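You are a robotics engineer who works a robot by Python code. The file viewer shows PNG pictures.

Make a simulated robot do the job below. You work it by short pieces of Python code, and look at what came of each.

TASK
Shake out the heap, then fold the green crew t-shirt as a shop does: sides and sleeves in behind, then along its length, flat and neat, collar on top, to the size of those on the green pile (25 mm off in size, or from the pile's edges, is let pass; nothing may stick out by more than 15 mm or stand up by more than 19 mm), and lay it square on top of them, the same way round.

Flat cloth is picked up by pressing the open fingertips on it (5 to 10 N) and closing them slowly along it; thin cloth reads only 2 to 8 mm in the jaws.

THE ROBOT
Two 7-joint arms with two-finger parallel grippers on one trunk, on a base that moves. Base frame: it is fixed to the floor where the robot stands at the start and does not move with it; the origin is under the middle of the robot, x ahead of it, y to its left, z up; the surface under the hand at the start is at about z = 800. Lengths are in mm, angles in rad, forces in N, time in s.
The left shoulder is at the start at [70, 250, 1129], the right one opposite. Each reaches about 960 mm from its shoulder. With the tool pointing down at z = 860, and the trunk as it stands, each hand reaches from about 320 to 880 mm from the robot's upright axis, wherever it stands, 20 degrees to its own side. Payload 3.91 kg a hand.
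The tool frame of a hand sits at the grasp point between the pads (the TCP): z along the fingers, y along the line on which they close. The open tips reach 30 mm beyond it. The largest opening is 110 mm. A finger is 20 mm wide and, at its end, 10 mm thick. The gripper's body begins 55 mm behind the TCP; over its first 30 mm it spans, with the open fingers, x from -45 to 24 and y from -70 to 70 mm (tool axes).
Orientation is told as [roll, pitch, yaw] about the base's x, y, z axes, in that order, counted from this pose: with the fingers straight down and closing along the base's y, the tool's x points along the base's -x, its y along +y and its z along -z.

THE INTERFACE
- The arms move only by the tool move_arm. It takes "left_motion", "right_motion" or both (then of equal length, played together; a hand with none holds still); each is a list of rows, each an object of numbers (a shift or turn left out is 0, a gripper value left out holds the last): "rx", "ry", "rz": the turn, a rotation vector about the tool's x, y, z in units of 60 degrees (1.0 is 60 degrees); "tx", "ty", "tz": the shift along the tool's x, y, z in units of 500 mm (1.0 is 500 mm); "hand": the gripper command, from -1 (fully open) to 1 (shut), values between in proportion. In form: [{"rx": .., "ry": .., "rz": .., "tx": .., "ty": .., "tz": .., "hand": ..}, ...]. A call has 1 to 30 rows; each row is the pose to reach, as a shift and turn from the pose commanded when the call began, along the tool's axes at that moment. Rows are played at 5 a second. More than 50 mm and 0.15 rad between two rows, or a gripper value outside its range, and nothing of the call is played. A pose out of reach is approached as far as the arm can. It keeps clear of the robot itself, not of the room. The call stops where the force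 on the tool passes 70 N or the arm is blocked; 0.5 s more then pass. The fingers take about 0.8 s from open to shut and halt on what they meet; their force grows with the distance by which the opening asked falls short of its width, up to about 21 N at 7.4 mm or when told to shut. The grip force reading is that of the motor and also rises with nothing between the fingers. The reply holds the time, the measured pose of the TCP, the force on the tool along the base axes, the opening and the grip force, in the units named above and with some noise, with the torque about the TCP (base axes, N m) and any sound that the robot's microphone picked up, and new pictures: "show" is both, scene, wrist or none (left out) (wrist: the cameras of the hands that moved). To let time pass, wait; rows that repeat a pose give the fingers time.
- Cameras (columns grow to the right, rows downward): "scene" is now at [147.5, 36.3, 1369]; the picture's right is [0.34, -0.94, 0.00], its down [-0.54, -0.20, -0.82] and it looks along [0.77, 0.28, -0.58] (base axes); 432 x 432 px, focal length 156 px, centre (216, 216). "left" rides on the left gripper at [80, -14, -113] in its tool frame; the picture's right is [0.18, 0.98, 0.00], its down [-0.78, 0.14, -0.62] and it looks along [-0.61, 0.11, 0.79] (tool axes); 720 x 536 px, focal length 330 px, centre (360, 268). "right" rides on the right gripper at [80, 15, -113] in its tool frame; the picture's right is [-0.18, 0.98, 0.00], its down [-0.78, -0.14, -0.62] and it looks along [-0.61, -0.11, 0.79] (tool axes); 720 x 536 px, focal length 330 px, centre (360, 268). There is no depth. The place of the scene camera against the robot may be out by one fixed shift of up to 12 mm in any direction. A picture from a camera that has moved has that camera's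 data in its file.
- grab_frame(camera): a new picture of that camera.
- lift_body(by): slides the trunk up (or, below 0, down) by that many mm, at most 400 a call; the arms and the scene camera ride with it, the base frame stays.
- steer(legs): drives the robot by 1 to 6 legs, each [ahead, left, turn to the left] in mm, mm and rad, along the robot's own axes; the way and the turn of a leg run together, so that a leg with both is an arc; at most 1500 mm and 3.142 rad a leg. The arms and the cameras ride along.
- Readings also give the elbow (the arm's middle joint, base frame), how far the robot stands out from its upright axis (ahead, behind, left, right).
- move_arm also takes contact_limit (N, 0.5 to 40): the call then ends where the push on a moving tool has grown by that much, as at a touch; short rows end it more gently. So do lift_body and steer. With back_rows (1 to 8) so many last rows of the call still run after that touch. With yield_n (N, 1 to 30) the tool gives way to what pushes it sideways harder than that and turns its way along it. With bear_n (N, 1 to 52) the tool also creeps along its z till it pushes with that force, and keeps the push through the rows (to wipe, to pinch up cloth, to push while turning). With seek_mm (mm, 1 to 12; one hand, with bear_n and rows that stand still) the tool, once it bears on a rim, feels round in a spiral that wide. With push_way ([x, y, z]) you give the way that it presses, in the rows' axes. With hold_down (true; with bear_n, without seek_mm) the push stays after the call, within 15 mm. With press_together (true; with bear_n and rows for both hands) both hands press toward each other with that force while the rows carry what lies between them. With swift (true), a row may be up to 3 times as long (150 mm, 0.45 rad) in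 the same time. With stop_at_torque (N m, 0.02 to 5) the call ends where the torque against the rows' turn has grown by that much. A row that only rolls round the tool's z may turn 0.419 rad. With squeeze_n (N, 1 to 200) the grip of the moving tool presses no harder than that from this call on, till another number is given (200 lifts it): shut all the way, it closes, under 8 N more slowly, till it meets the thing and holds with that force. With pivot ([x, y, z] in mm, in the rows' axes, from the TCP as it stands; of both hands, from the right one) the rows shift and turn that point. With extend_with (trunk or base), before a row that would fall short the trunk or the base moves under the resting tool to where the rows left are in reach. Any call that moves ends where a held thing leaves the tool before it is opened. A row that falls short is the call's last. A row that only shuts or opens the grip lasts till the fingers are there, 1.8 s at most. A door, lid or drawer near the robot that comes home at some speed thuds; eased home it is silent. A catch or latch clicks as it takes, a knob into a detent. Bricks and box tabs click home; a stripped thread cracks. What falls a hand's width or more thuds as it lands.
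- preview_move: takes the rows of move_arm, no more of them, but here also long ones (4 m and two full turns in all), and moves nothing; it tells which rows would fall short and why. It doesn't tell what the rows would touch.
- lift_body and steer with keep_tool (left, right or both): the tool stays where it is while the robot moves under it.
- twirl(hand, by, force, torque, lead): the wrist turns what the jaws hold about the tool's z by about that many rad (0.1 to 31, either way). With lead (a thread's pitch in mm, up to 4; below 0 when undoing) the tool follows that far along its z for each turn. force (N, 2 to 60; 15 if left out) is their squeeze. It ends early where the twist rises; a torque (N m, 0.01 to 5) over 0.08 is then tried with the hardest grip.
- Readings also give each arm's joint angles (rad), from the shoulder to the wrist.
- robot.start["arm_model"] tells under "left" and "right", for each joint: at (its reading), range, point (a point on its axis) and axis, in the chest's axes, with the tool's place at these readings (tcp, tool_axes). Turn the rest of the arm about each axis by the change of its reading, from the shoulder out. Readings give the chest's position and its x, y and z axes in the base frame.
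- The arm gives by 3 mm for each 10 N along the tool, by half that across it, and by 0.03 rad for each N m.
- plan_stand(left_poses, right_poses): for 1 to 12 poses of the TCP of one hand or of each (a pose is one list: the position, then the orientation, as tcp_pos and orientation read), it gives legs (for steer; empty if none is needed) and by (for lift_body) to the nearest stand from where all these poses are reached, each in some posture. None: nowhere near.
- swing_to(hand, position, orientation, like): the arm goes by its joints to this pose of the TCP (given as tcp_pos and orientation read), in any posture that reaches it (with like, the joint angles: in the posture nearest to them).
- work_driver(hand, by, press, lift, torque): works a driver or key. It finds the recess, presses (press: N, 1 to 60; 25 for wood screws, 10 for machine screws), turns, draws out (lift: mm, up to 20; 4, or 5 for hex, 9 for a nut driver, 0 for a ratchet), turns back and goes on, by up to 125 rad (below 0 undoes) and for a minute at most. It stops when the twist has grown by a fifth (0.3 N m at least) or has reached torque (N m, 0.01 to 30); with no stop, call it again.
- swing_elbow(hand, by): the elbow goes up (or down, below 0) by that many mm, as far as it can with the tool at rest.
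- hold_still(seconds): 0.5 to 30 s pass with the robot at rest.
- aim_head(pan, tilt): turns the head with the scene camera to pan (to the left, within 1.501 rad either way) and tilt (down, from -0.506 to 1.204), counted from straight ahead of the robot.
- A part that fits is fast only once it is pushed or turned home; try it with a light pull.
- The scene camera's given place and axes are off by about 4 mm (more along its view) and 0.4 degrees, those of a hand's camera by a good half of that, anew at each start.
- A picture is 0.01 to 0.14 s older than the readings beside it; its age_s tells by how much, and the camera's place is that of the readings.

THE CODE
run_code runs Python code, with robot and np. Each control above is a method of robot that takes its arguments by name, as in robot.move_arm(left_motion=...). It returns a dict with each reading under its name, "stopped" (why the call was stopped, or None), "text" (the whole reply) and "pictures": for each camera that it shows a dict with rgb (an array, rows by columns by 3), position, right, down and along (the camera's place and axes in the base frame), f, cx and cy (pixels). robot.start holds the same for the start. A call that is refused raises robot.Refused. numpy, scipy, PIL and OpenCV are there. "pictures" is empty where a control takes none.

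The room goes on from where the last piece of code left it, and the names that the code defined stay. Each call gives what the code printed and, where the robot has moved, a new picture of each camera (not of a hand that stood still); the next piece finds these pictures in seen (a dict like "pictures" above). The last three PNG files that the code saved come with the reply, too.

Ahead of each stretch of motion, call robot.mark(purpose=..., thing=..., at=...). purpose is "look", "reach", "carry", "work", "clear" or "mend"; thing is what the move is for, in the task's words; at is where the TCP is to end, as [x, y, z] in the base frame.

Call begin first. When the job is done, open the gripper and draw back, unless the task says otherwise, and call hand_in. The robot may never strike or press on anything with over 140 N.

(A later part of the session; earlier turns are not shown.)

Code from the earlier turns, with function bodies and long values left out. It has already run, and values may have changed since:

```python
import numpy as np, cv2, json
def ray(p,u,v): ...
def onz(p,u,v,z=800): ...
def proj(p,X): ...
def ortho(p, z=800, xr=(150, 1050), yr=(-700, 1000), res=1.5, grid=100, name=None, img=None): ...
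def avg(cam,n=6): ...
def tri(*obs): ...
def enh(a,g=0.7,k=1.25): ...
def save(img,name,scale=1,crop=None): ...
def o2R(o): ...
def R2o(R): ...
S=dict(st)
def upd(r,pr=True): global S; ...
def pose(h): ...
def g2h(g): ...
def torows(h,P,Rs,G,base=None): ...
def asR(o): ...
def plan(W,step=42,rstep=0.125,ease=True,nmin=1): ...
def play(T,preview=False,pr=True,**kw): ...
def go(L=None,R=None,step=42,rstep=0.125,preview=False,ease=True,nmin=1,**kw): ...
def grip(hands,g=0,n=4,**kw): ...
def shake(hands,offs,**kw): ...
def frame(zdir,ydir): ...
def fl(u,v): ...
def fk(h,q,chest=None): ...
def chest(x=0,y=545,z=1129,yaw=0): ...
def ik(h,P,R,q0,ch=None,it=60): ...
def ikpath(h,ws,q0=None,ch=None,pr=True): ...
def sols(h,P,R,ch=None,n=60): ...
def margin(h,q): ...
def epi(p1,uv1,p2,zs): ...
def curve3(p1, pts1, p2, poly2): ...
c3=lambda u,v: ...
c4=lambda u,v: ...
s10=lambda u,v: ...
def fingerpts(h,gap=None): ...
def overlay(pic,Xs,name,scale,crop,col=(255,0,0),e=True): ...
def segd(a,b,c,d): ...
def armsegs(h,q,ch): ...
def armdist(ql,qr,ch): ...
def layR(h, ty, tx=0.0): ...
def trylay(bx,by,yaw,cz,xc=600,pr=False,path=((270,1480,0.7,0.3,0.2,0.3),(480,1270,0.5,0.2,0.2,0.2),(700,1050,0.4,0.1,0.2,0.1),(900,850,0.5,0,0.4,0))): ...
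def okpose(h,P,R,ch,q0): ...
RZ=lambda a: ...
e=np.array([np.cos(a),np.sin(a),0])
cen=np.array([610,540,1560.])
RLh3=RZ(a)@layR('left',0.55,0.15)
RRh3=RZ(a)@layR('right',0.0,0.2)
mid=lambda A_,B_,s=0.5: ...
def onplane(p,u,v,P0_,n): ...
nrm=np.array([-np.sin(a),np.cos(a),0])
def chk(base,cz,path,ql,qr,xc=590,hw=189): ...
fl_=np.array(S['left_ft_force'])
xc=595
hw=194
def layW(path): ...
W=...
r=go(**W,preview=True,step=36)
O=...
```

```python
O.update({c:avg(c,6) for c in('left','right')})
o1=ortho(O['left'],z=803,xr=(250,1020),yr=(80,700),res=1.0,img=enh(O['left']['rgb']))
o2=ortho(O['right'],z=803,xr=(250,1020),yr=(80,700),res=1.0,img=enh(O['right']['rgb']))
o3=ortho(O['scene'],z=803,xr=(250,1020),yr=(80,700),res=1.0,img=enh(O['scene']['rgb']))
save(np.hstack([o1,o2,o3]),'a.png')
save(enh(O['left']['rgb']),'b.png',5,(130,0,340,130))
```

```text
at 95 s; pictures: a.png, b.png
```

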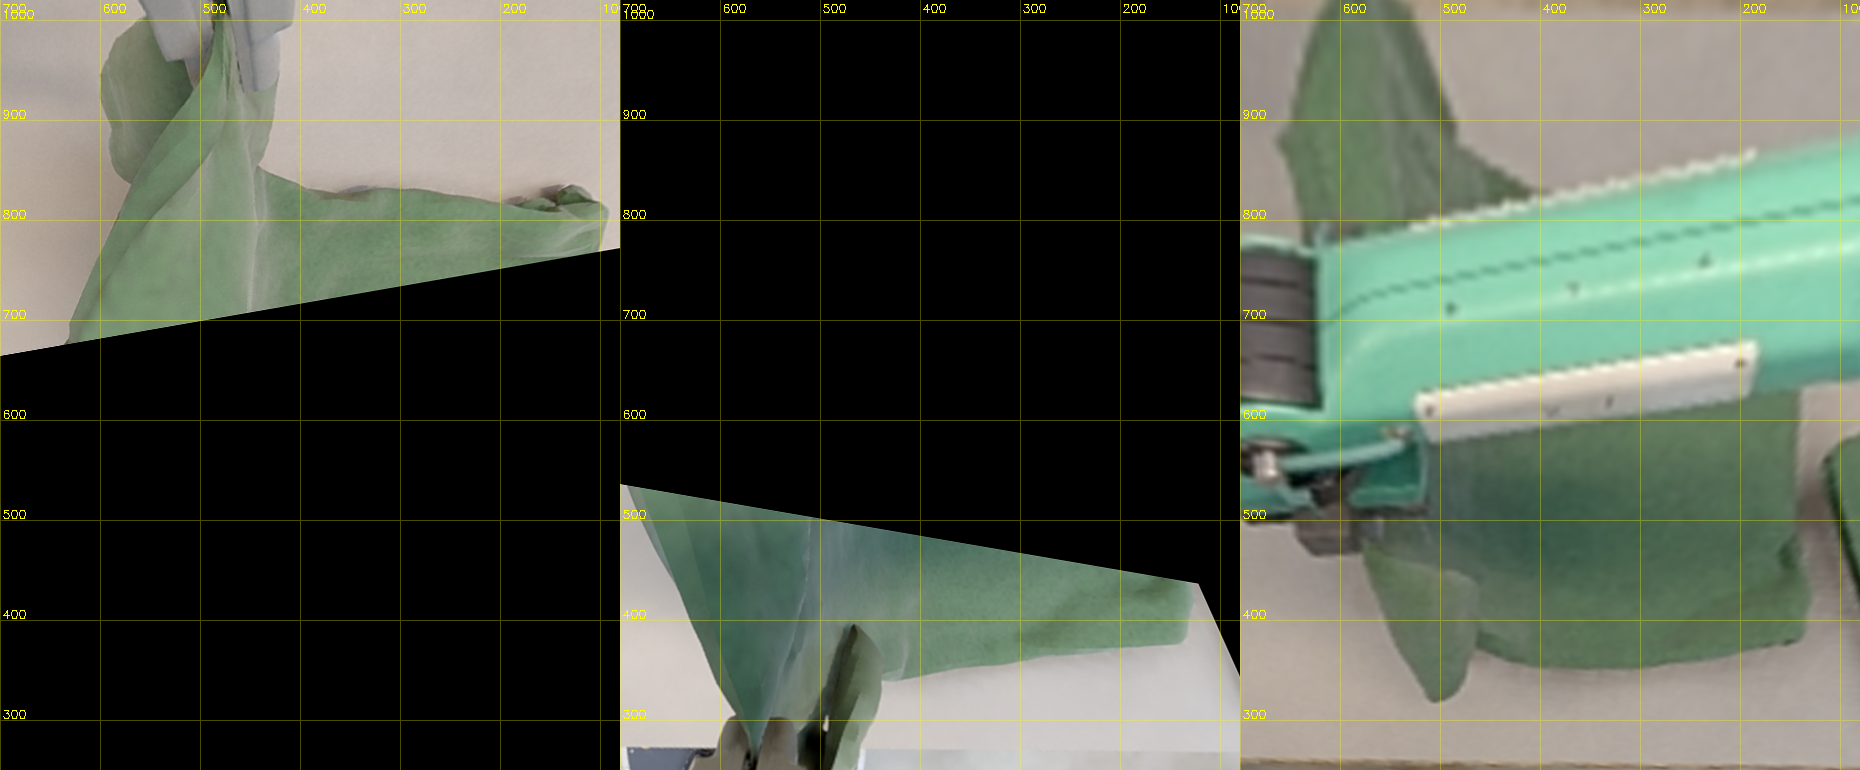

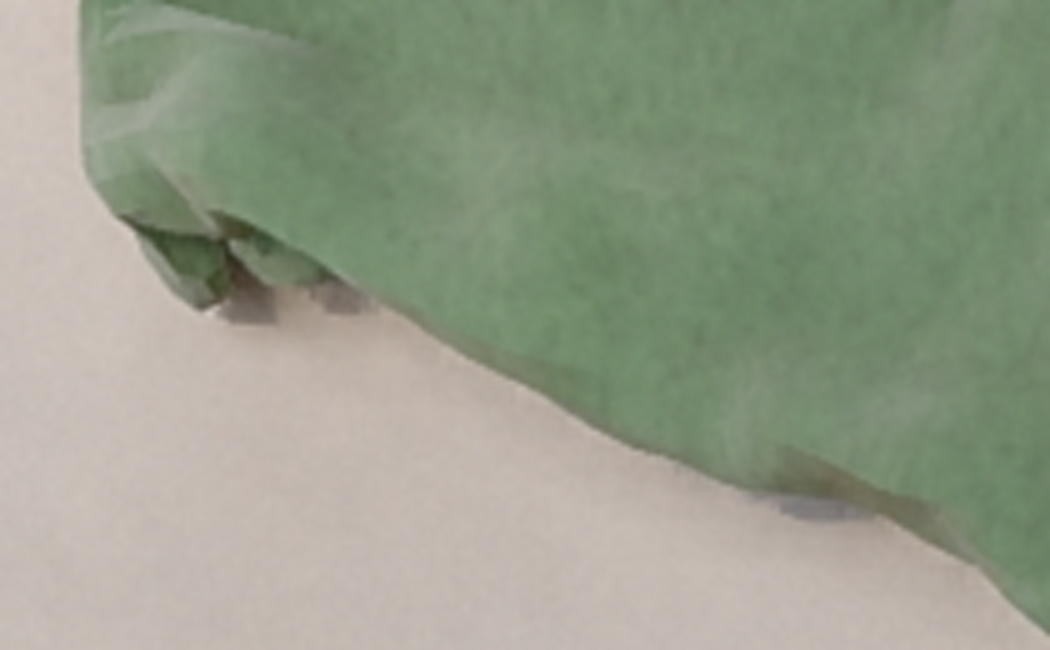

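```python
def leg_to(x,y,yaw):
    bx,by,h=S['robot x, y, heading']; d=yaw-h; v=RZ(-h)@np.array([x-bx,y-by,0.])
    if abs(d)>1e-3:
        v=RZ(-d/2)@v*((d/2)/np.sin(d/2))
    return [float(v[0]),float(v[1]),float(d)]
robot.mark(purpose='work',thing='lay the green crew t-shirt flat, print down',at=[xc-hw,890,846])
print(leg_to(5,785,-0.2))
upd(robot.lift_body(by=-200,keep_tool='both'))
upd(robot.steer(legs=[leg_to(5,785,-0.2)],keep_tool='both'))
W=layW([(745,1035,0.45,0.03,0.2,0.03),(840,935,0.47,0.0,0.28,0.0),(890,846,0.5,0,0.35,0.0)])
r=go(**W,preview=True,step=30)
```

```text
[-84.75178554168913, 197.85818139163106, 0.249]
t 98.6 stopped: None
  left [788.9, 574.3, 1089.5] [-0.45, -0.035, 0.021] F [-0.1, 0.4, -0.5] gap 2.9 gf 21.0 q [1.435, 0.955, -1.239, 1.492, 1.689, -1.388, 0.976] elb [552.0, 941.9, 1188.1]
  right [401.3, 574.3, 1090.8] [0.152, 0.052, -3.138] F [-0.1, -0.1, 0.8] gap 2.6 gf 20.4 q [1.754, -0.188, -1.518, 1.822, -1.45, 1.695, 1.562] elb [364.1, 233.0, 1287.1]
  base [22.2, 570.9, -0.449] chest [28.7, 569.0, 1215.0] []
t 103.6 stopped: None
  left [789.4, 584.1, 1089.6] [-0.45, -0.038, 0.04] F [0.0, 0.1, -0.8] gap 2.9 gf 20.5 q [1.552, -0.009, -1.293, 0.637, 1.602, -1.353, 0.831] elb [506.9, 921.1, 1214.0]
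  right [401.5, 578.8, 1089.9] [0.148, 0.049, -3.119] F [-0.2, 0.0, 0.3] gap 2.6 gf 20.5 q [1.726, 0.635, -1.539, 2.232, -1.475, 1.73, 1.391] elb [310.0, 246.0, 1269.1]
  base [3.1, 783.1, -0.182] chest [8.8, 780.8, 1215.9] []
16 rows; every row is in reach
at 104 s; pictures: scene, right, left
```

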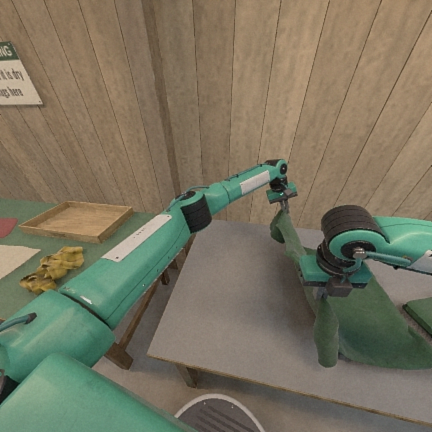

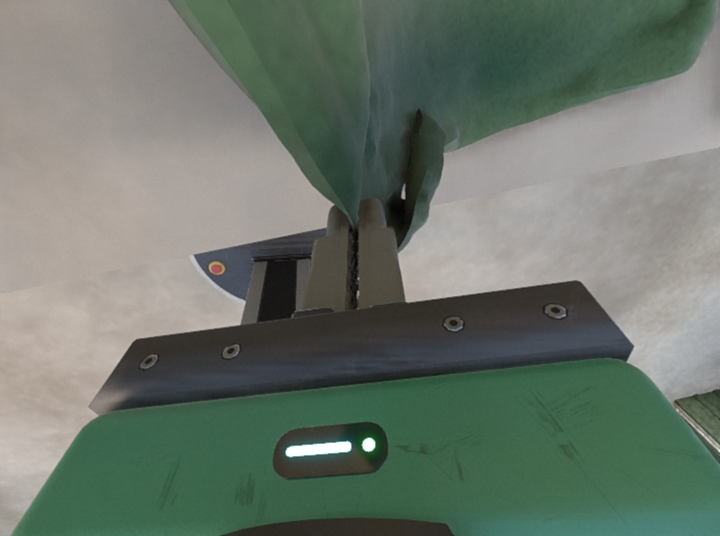

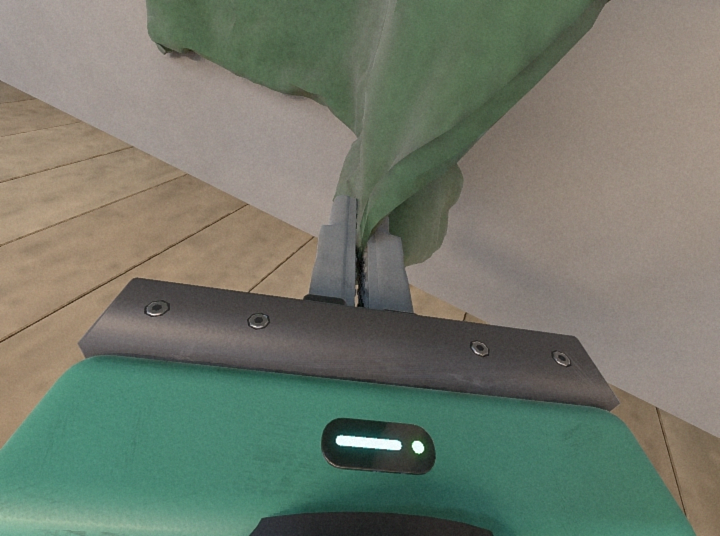

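```python
W=layW([(745,1035,0.45,0.03,0.2,0.03),(840,935,0.47,0.0,0.28,0.0),(890,848,0.5,0,0.35,0.0)])
go(**W,step=30)
Q={c:avg(c,6) for c in('scene','left','right')}
ortho(Q['scene'],z=803,xr=(230,1020),yr=(80,1050),res=1.0,img=enh(Q['scene']['rgb']),name='a.png');
```

```text
t 108.3 stopped: None
  left [788.9, 891.2, 847.8] [-0.494, 0.0, 0.0] F [-0.1, 0.1, -0.1] gap 2.9 gf 20.7 q [1.129, 0.583, -1.241, 0.997, 1.667, -1.19, 0.443] elb [465.0, 1159.2, 1075.1]
  right [401.0, 891.7, 847.4] [0.353, -0.002, -3.14] F [-0.3, -0.1, 0.5] gap 2.6 gf 21.1 q [1.381, -0.332, -1.918, 1.468, -1.696, 1.623, 1.665] elb [412.0, 603.1, 1139.1]
  base [3.1, 783.0, -0.182] chest [9.2, 783.9, 1215.8] []
at 109 s; pictures: scene, right, left, a.png
```

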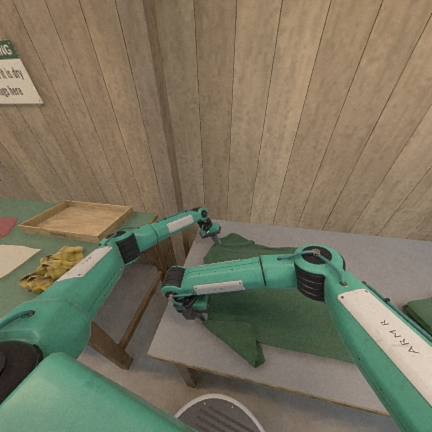

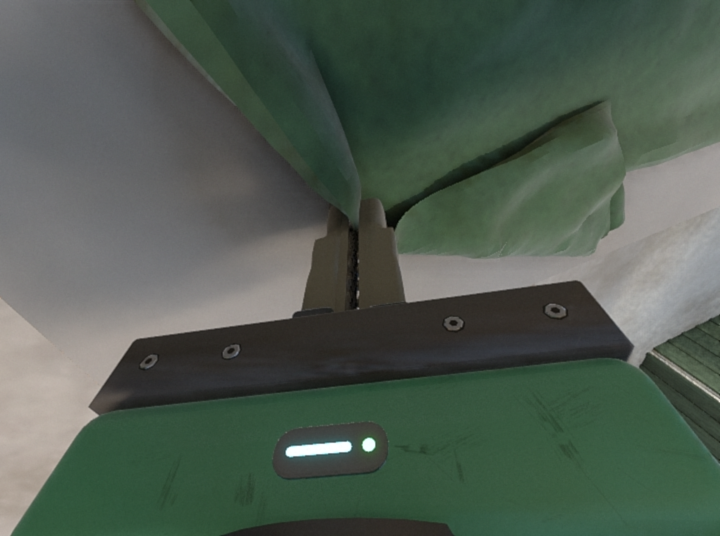

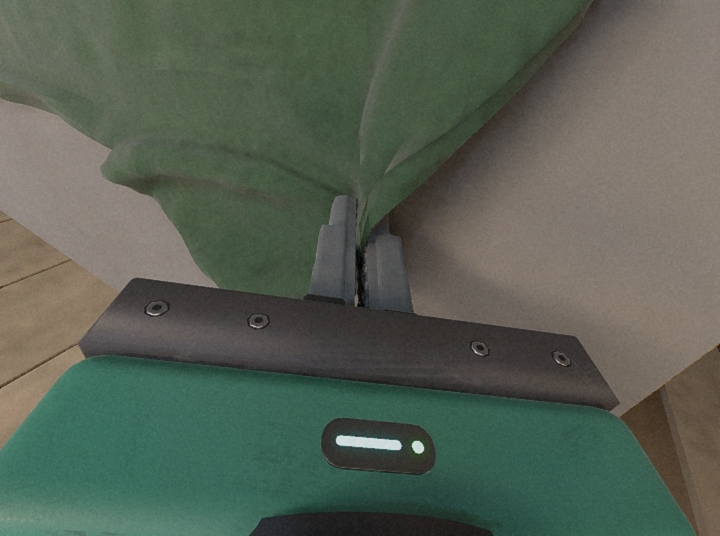

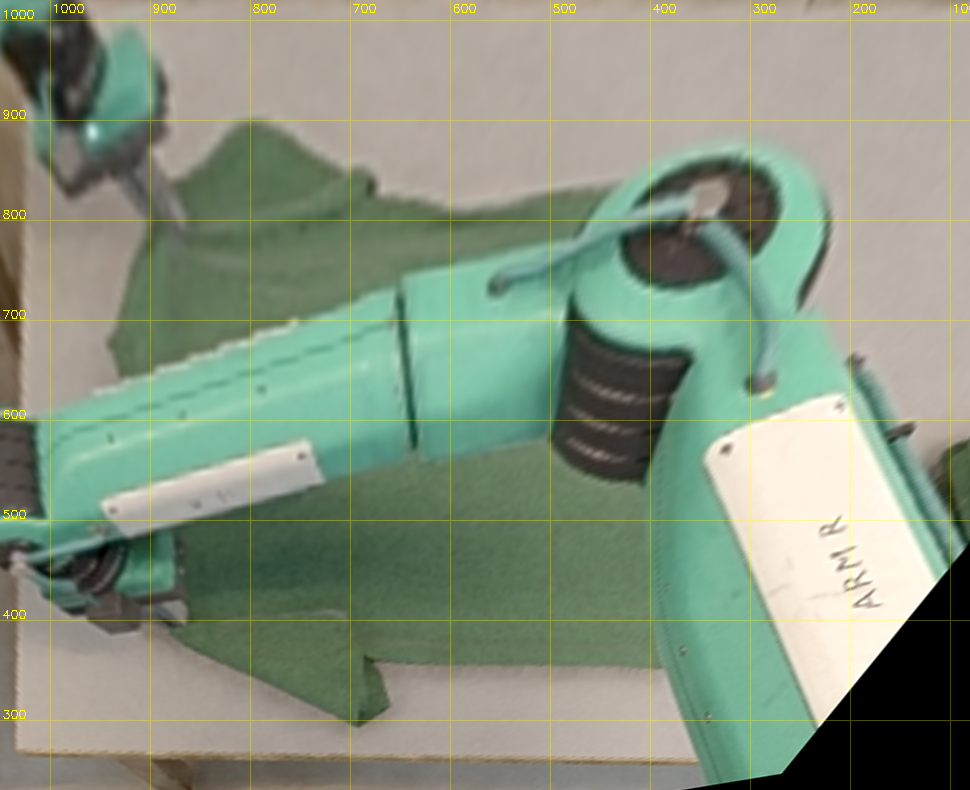

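```python
robot.mark(purpose='clear',thing='green crew t-shirt',at=[480,480,1080])
W=layW([(895,839,0.5,0,0.35,0.0)])
W['L']=[(W['L'][0][0],W['L'][0][1],26)]; W['R']=[(W['R'][0][0],W['R'][0][1],26)]
go(**W,step=4)
Lw=[([789,925,880],layR('left',0.45,0),26),([770,950,980],[0,0,0],45),([700,1040,1060],[0,0,0],50)]
Rw=[([401,918,880],layR('right',0.25,0),26),([410,850,1000],[0,0,-2.9],45),([480,520,1080],[0,0,-1.6],50)]
r=go(L=Lw,R=Rw,preview=True)
if 'every row' in r['text']: go(L=Lw,R=Rw)
```

```text
t 110.6 stopped: None
  left [789.4, 894.3, 842.8] [-0.512, 0.002, 0.0] F [-2.0, -1.8, 7.9] gap 24.7 gf 0.1 q [1.117, 0.579, -1.227, 0.976, 1.681, -1.187, 0.415] elb [462.9, 1158.0, 1071.0]
  right [401.0, 894.6, 839.6] [0.353, 0.0, -3.14] F [-0.6, 0.5, 0.7] gap 25.5 gf 0.1 q [1.367, -0.342, -1.93, 1.445, -1.705, 1.614, 1.658] elb [410.0, 608.1, 1134.9]
  base [3.1, 783.0, -0.182] chest [7.7, 784.0, 1215.7] []
17 rows; every row is in reach
t 114.6 stopped: None
  left [698.8, 1040.0, 1056.8] [0.003, -0.002, -0.002] F [-0.1, -0.2, -0.2] gap 49.4 gf 0.0 q [1.485, 0.958, -1.36, 1.555, 1.513, -1.709, 0.771] elb [418.0, 1282.0, 1199.1]
  right [478.7, 519.0, 1078.3] [0.002, 0.002, -1.602] F [0.1, 0.5, 0.5] gap 48.6 gf 0.1 q [1.611, 0.771, -1.47, 2.002, -1.494, 1.672, -0.489] elb [274.0, 209.2, 1230.1]
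  base [3.1, 783.0, -0.182] chest [8.5, 782.5, 1215.4] []
at 115 s; pictures: scene, right, left
```

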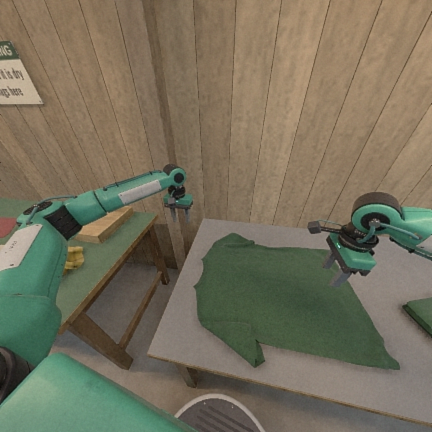

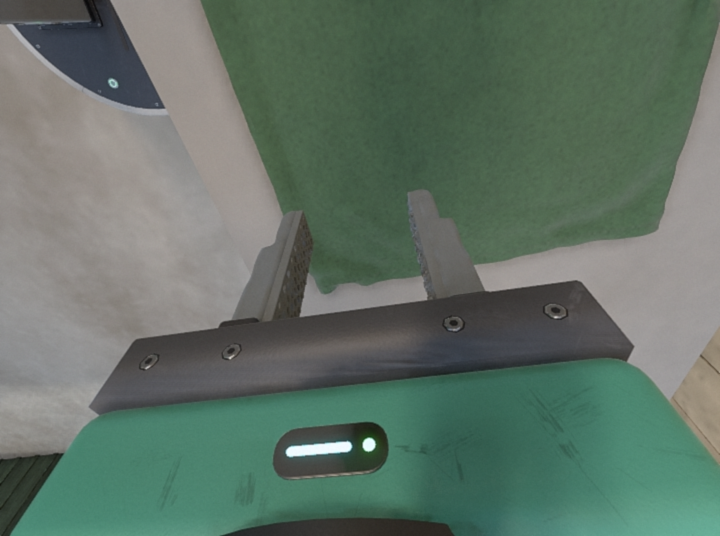

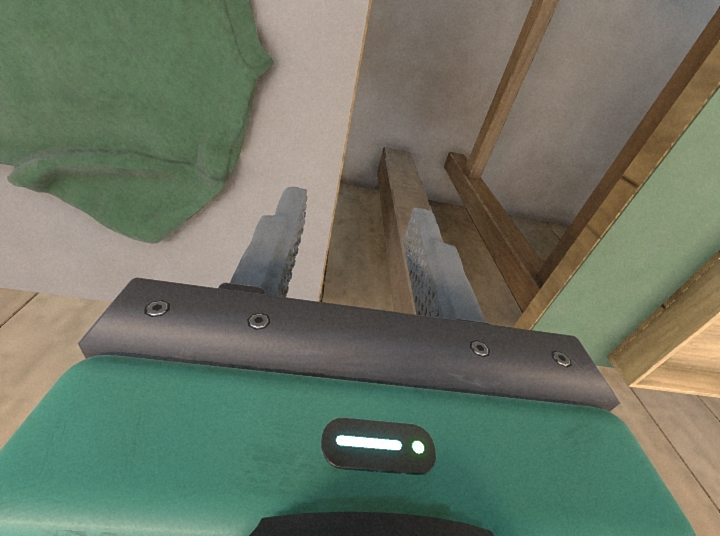

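```python
U={c:avg(c,8) for c in('scene','left','right')}
ZT=803
ortho(U['scene'],z=ZT+3,xr=(230,1020),yr=(100,1050),res=0.9,img=enh(U['scene']['rgb']),name='a.png');
ortho(U['left'],z=ZT+3,xr=(600,1000),yr=(550,1050),res=0.5,grid=50,img=enh(U['left']['rgb'],0.6,1.35),name='b.png');
ortho(U['right'],z=ZT+3,xr=(300,900),yr=(150,650),res=0.6,grid=50,img=enh(U['right']['rgb'],0.6,1.35),name='c.png');
```

```text
at 115 s; pictures: a.png, b.png, c.png
```

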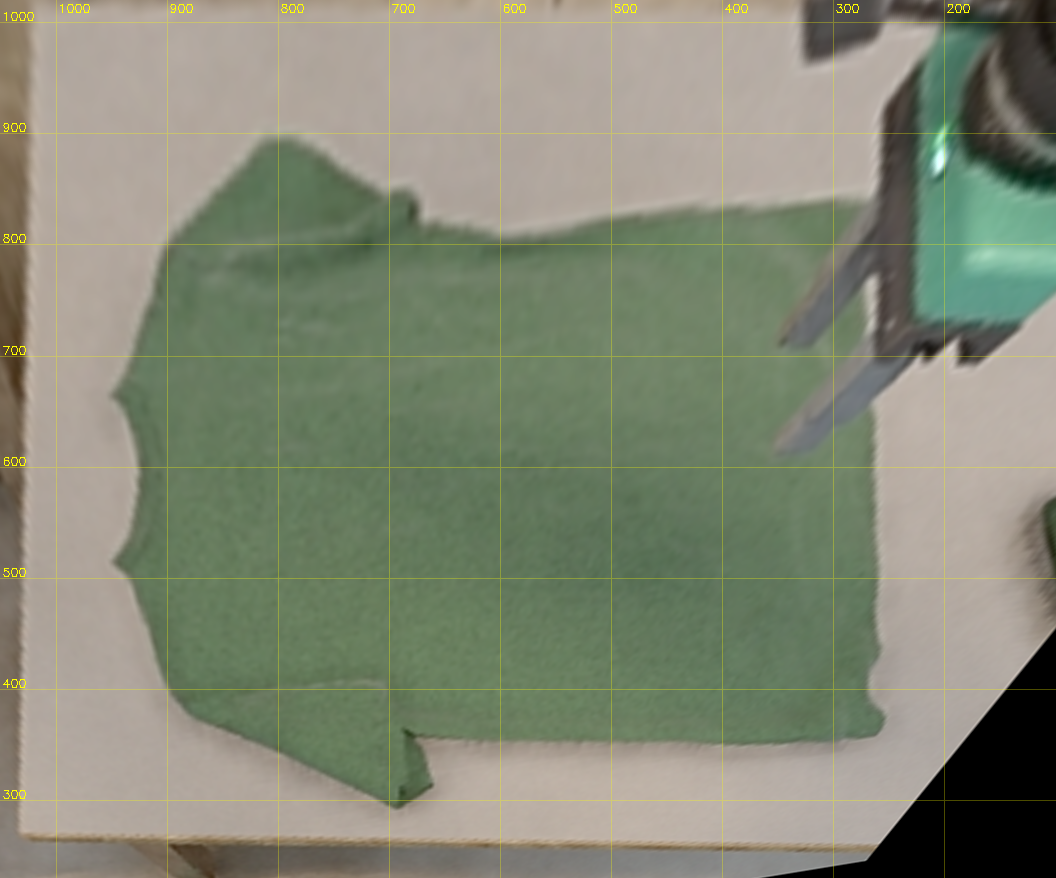

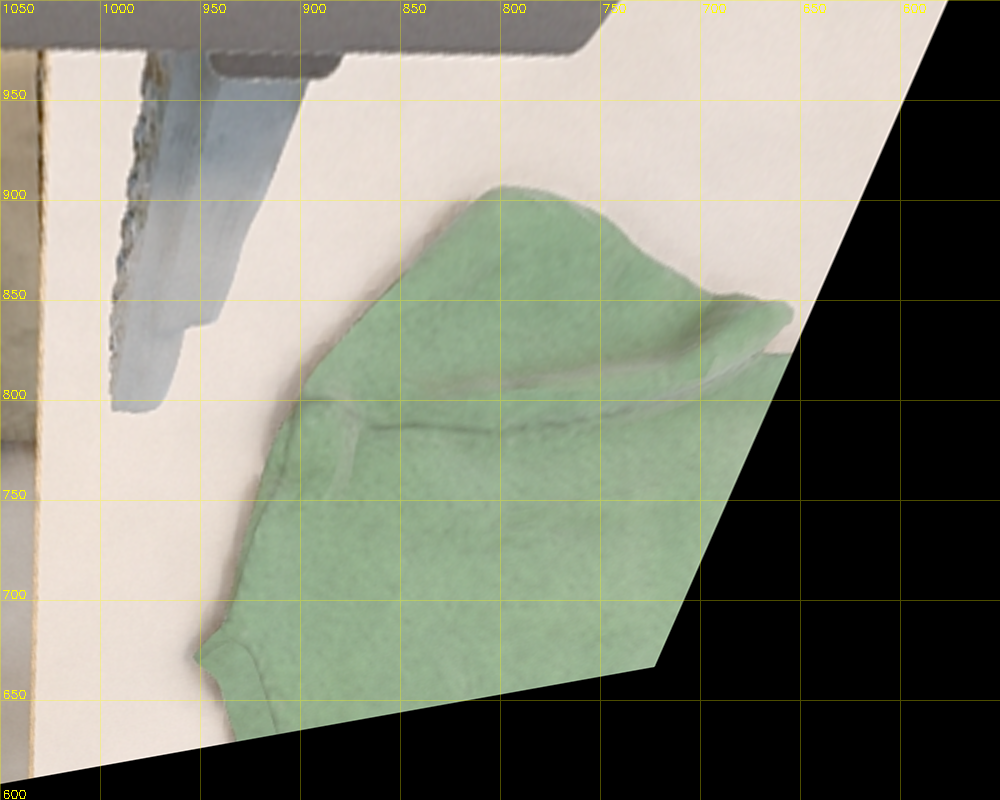

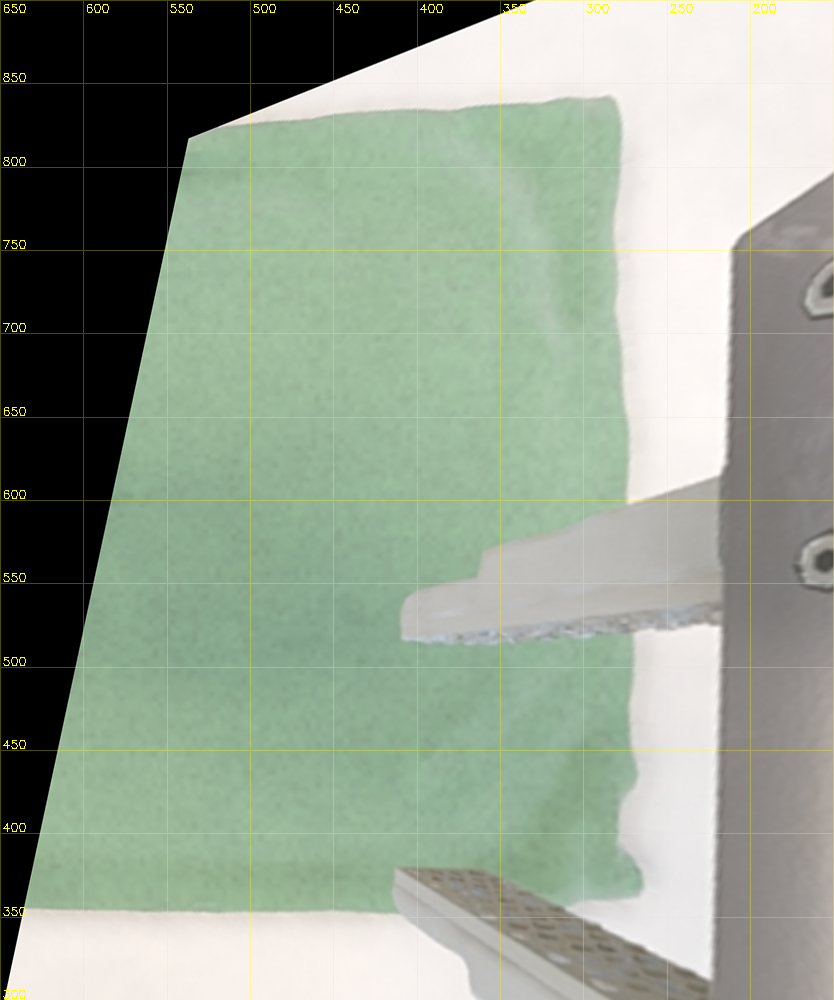

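```python
robot.mark(purpose='reach',thing='near sleeve and hem corner of the green crew t-shirt',at=[465,320,1078])
upd(robot.steer(legs=[leg_to(-40,520,0.0)]))
robot.mark(purpose='look',thing='green crew t-shirt',at=S['right_tcp_pos'])
upd(robot.aim_head(pan=0.0,tilt=0.95))
V={c:avg(c,8) for c in('scene','left','right')}
ortho(V['scene'],z=ZT+3,xr=(230,1020),yr=(100,1050),res=0.9,img=enh(V['scene']['rgb']),name='a.png');
```

```text
t 116.9 stopped: None
  left [597.2, 900.2, 1056.9] [0.003, -0.002, 0.18] F [-0.1, 0.2, -0.4] gap 49.4 gf 0.1 q [1.485, 0.958, -1.36, 1.559, 1.513, -1.709, 0.773] elb [277.0, 1088.0, 1199.0]
  right [475.5, 347.5, 1078.4] [0.002, 0.004, -1.421] F [0.0, -0.3, 0.5] gap 48.6 gf 0.0 q [1.611, 0.773, -1.47, 2.002, -1.494, 1.672, -0.487] elb [330.0, 5.9, 1230.0]
  base [-41.7, 520.0, -0.003] chest [-34.6, 521.8, 1215.4] []
t 118.1 stopped: None
  left [597.2, 901.0, 1056.3] [0.003, -0.002, 0.181] F [0.2, -0.1, -0.2] gap 49.4 gf 0.0 q [1.485, 0.958, -1.36, 1.559, 1.513, -1.709, 0.773] elb [277.0, 1088.0, 1199.0]
  right [475.6, 348.4, 1078.5] [0.002, 0.004, -1.421] F [0.0, -0.2, 0.2] gap 48.6 gf 0.0 q [1.611, 0.773, -1.47, 2.002, -1.494, 1.672, -0.487] elb [329.9, 7.0, 1229.9]
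  base [-41.7, 520.1, -0.003] chest [-34.5, 522.6, 1215.6] []
at 118 s; pictures: scene, right, left, a.png
```

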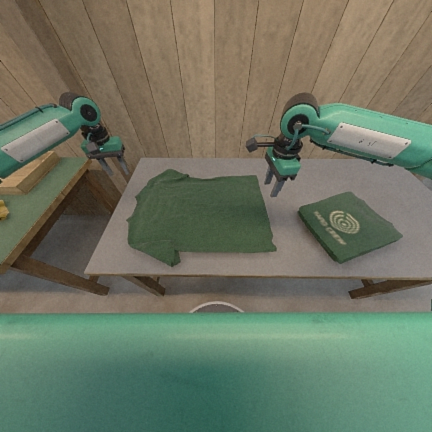

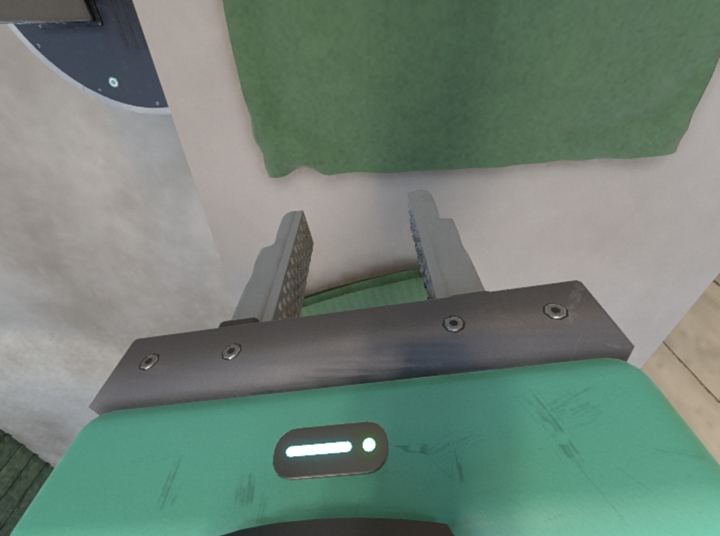

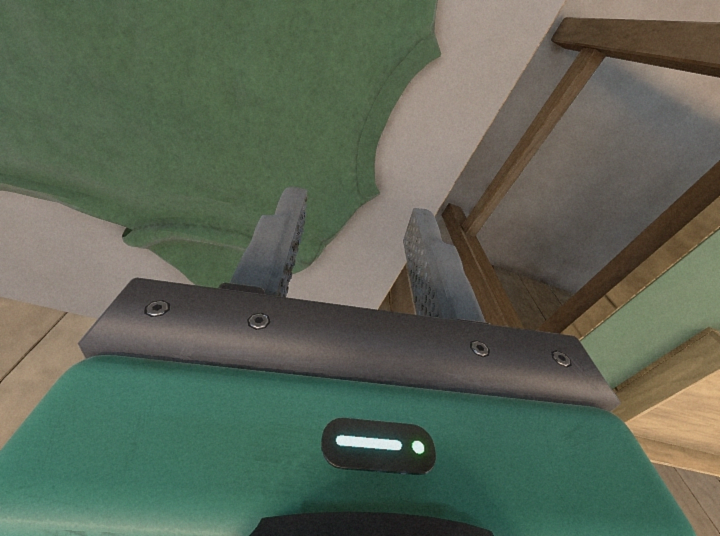

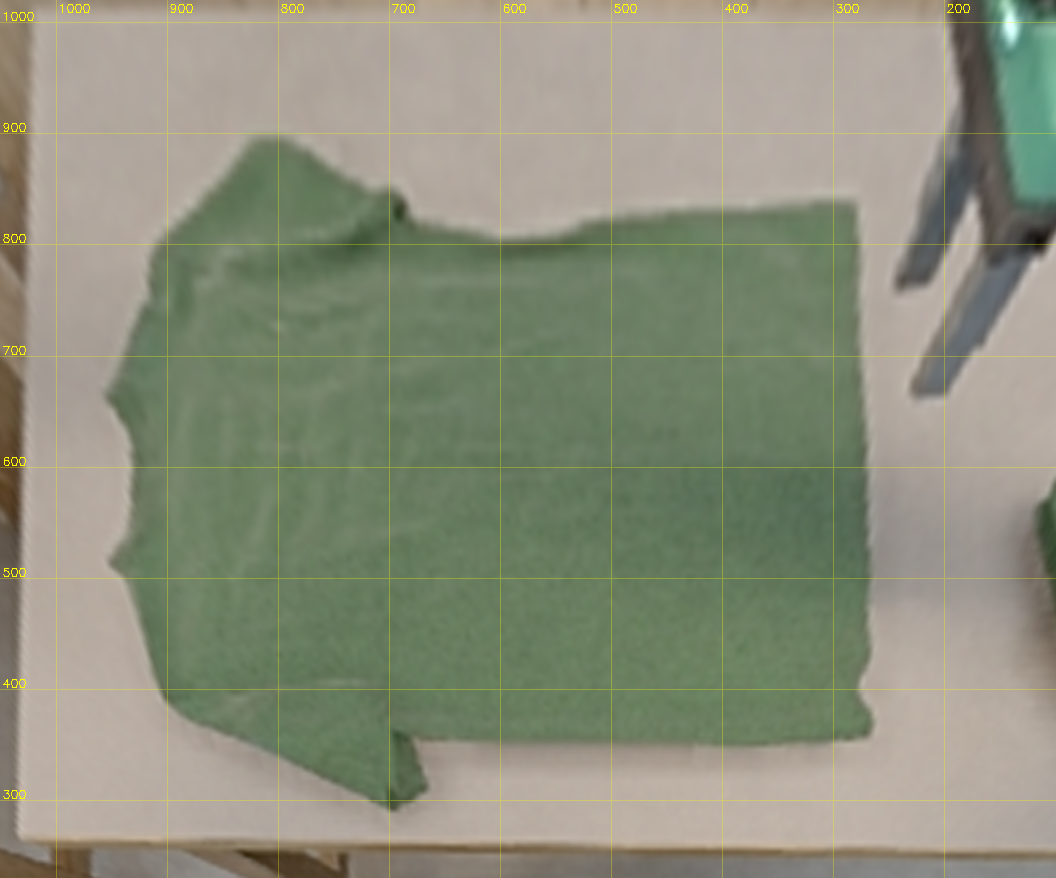

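```python
Y90=[0,0,-np.pi/2]
Lw=[([345,770,1000],Y90,60)]; Rw=[([365,325,950],Y90,44)]
r=go(L=Lw,R=Rw,preview=True)
if 'every row' in r['text']:
    robot.mark(purpose='reach',thing='near sleeve and hem corner of the green crew t-shirt',at=Lw[0][0])
    go(L=Lw,R=Rw)
    X1={c:avg(c,8) for c in('left','right')}
    ortho(X1['left'],z=ZT+5,xr=(230,530),yr=(580,920),res=0.35,grid=50,img=enh(X1['left']['rgb'],0.6,1.35),name='a.png');
    ortho(X1['right'],z=ZT+3,xr=(300,500),yr=(200,420),res=0.25,grid=50,img=enh(X1['right']['rgb'],0.6,1.3),name='b.png');
```

```text
16 rows; every row is in reach
t 121.8 stopped: None
  left [345.0, 770.1, 1000.2] [0.002, 0.0, -1.573] F [0.2, 0.1, 0.2] gap 58.5 gf 0.0 q [1.342, 1.108, -1.405, 2.419, 1.468, -1.62, -0.271] elb [223.1, 1121.1, 1174.9]
  right [364.7, 324.8, 949.9] [-0.002, 0.001, -1.569] F [-0.1, 0.0, 0.4] gap 45.5 gf 0.1 q [1.395, 0.929, -1.623, 2.325, -1.782, 1.501, -0.166] elb [281.9, -36.0, 1171.1]
  base [-41.7, 520.1, -0.003] chest [-35.5, 522.3, 1216.2] []
at 122 s; pictures: scene, right, left, a.png, b.png
```

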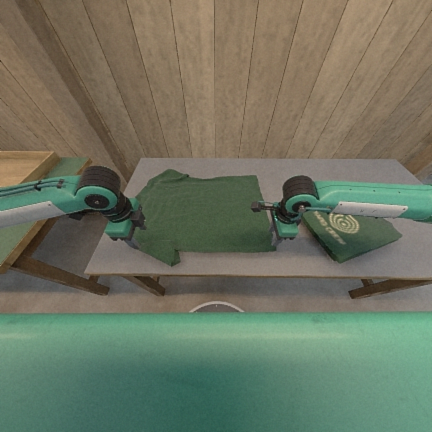

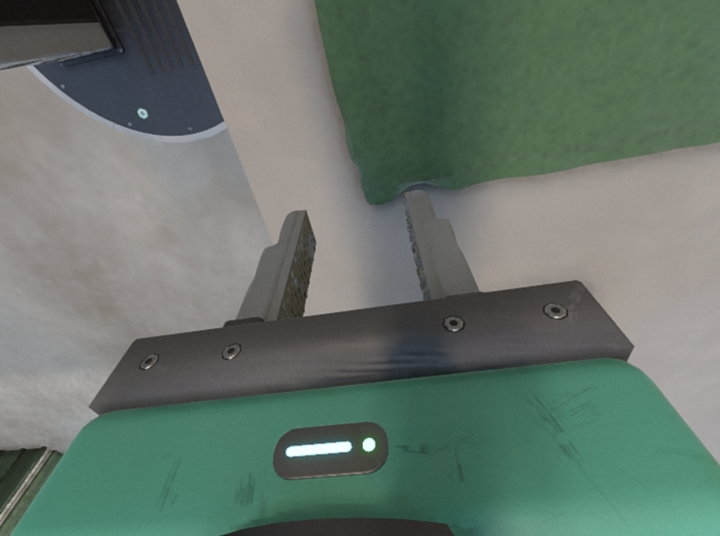

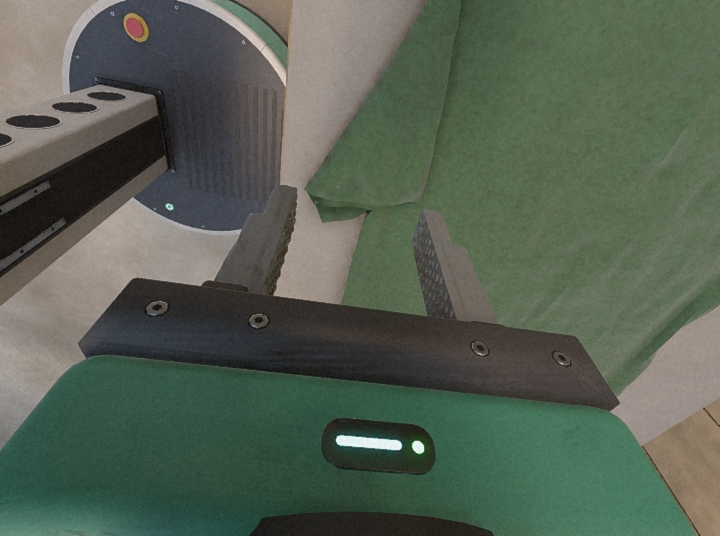

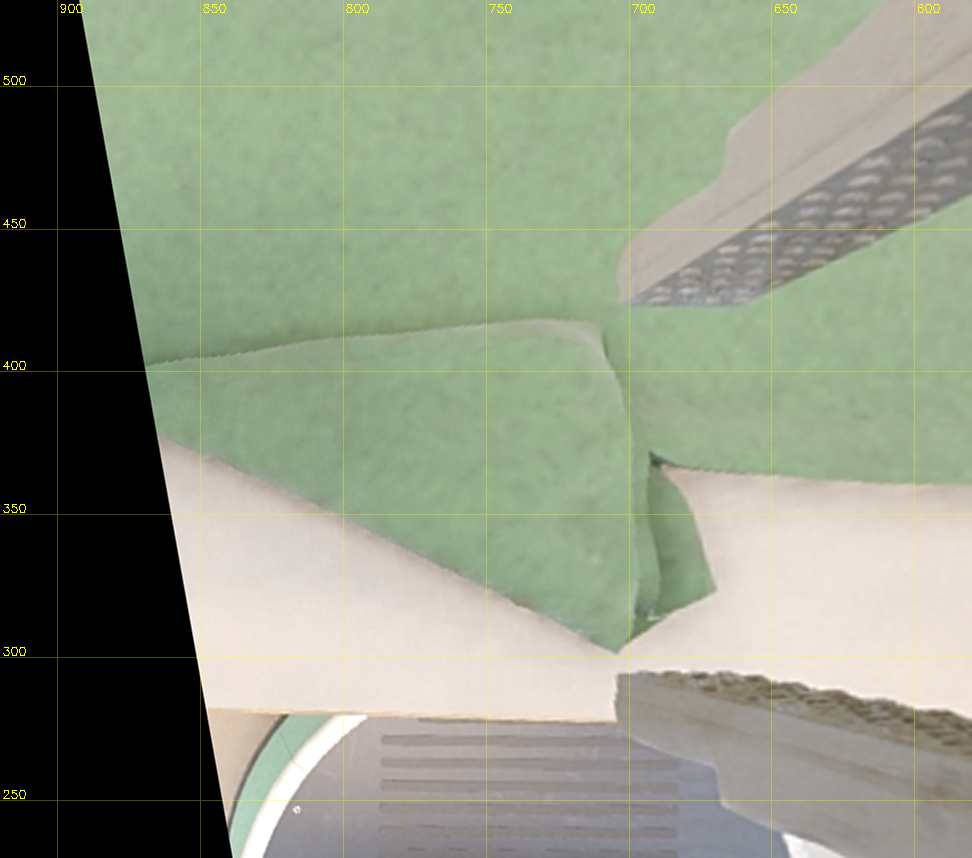

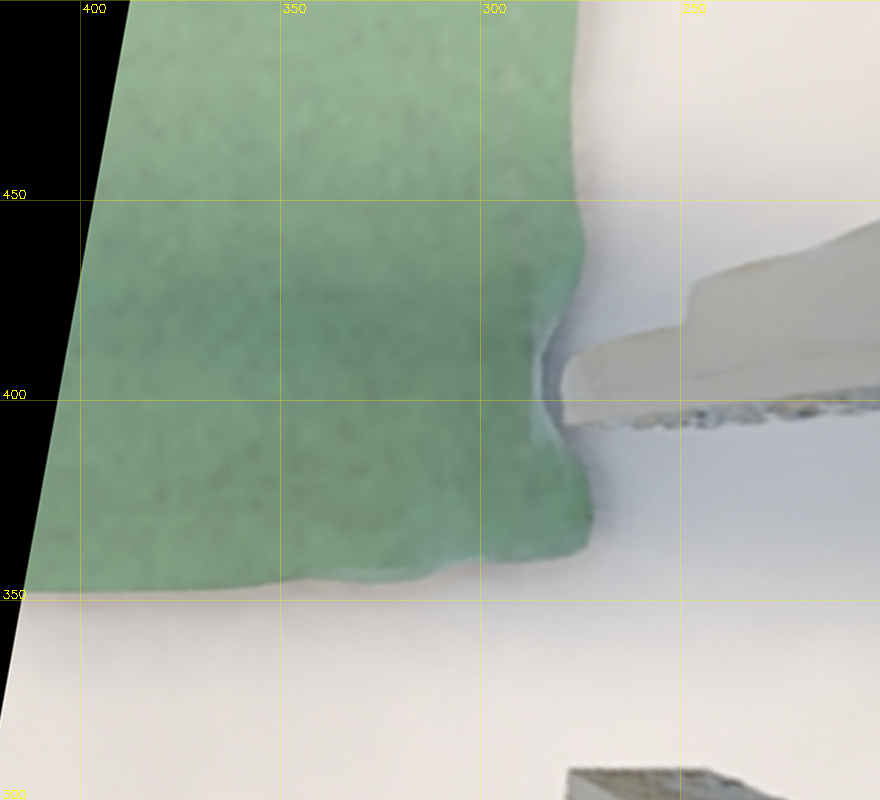

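```python
X1={c:avg(c,24) for c in('left','right')}
def con(a,lo=2,hi=98):
    a=np.asarray(a,float); g=a[...,1]; m=(a[...,1]>a[...,0]*1.08); l,h=np.percentile(g[m],[0.5,99.8]); return np.clip((a-l*0.7)/(h*1.15-l*0.7)*255,0,255)
save(con(X1['left']['rgb'][140:250,290:450]),'a.png',7)
save(con(Q['right']['rgb'][70:280,380:680]),'b.png',4)
save(con(V['scene']['rgb'][225:275,125:195]),'c.png',14)
print(tri((X1['left'],307,190),(V['scene'],*proj(V['scene'],[293,697,806]))))
```

```text
(array([299.9, 698.8, 794.2]), [3.5, 3.5])
at 122 s; pictures: a.png, b.png, c.png
```

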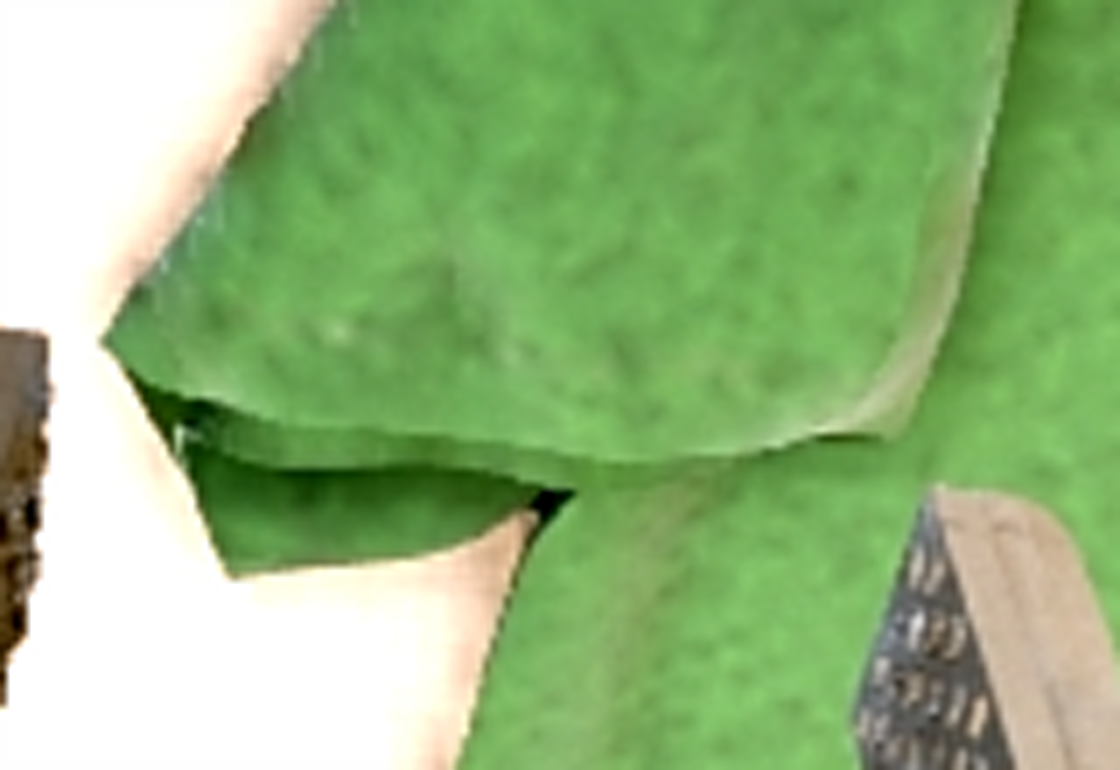

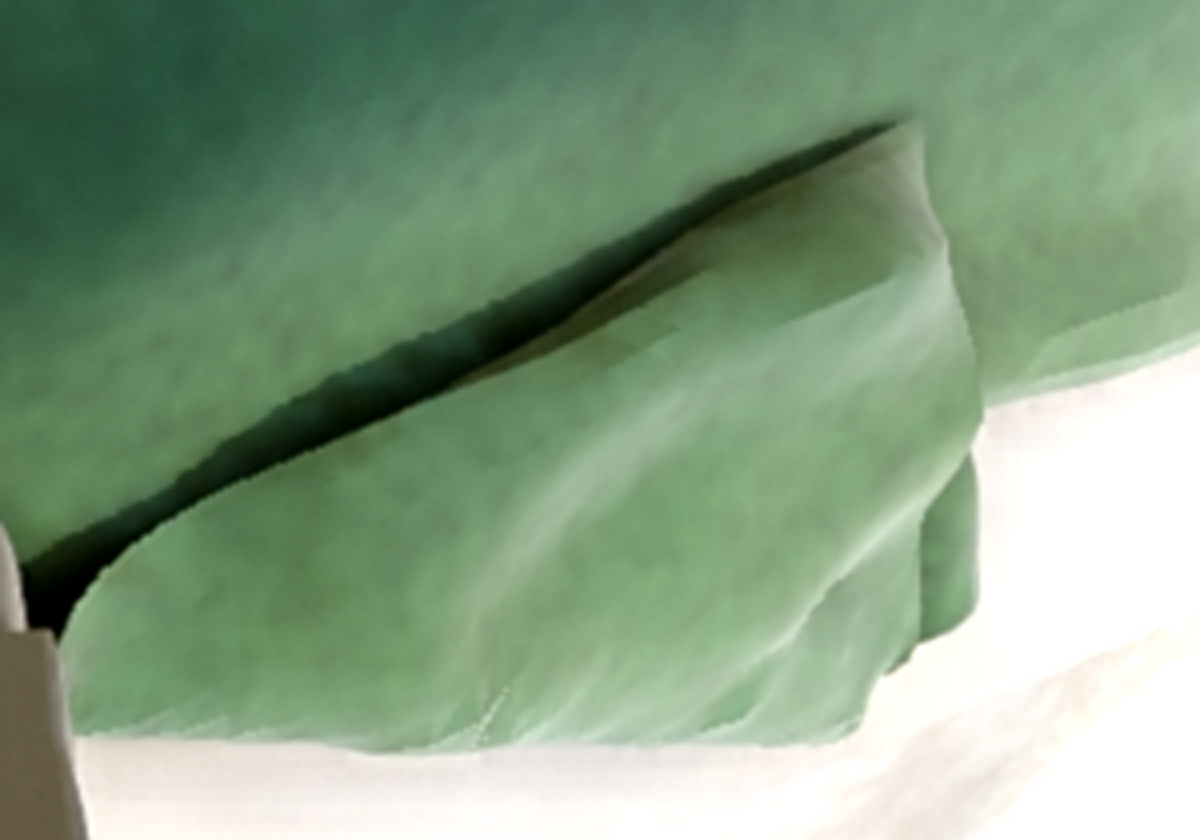

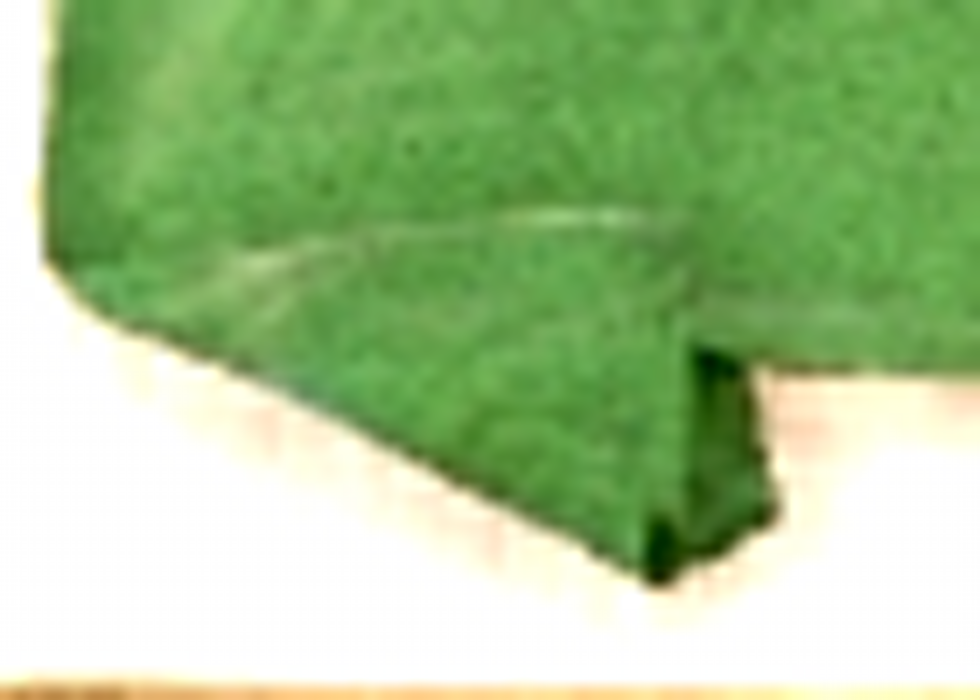

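```python
Lw=[([405,728,875],[0,0,-1.45],36)]; Rw=[([368,298,845],Y90,38)]
robot.mark(purpose='reach',thing='near sleeve tip and hem corner of the green crew t-shirt',at=[405,728,845])
go(L=Lw,R=Rw,step=30)
X2={c:avg(c,12) for c in('left','right')}
save(con(X2['left']['rgb'][0:300,180:540]),'a.png',3)
save(enh(X2['right']['rgb'][0:320,180:540]),'b.png',3)
```

```text
t 124.2 stopped: None
  left [404.8, 728.5, 874.5] [0.002, 0.002, -1.448] F [0.2, 0.0, 0.3] gap 37.4 gf 0.1 q [1.168, 0.902, -1.55, 2.152, 1.194, -1.464, -0.18] elb [274.2, 1073.1, 1113.0]
  right [368.4, 297.1, 845.6] [0.004, 0.001, -1.569] F [-0.4, 0.1, 0.6] gap 39.5 gf 0.1 q [1.211, 0.967, -1.724, 2.218, -2.021, 1.344, -0.253] elb [257.1, -46.1, 1128.2]
  base [-41.7, 520.1, -0.003] chest [-35.4, 522.0, 1216.0] []
at 124 s; pictures: scene, right, left, a.png, b.png
```

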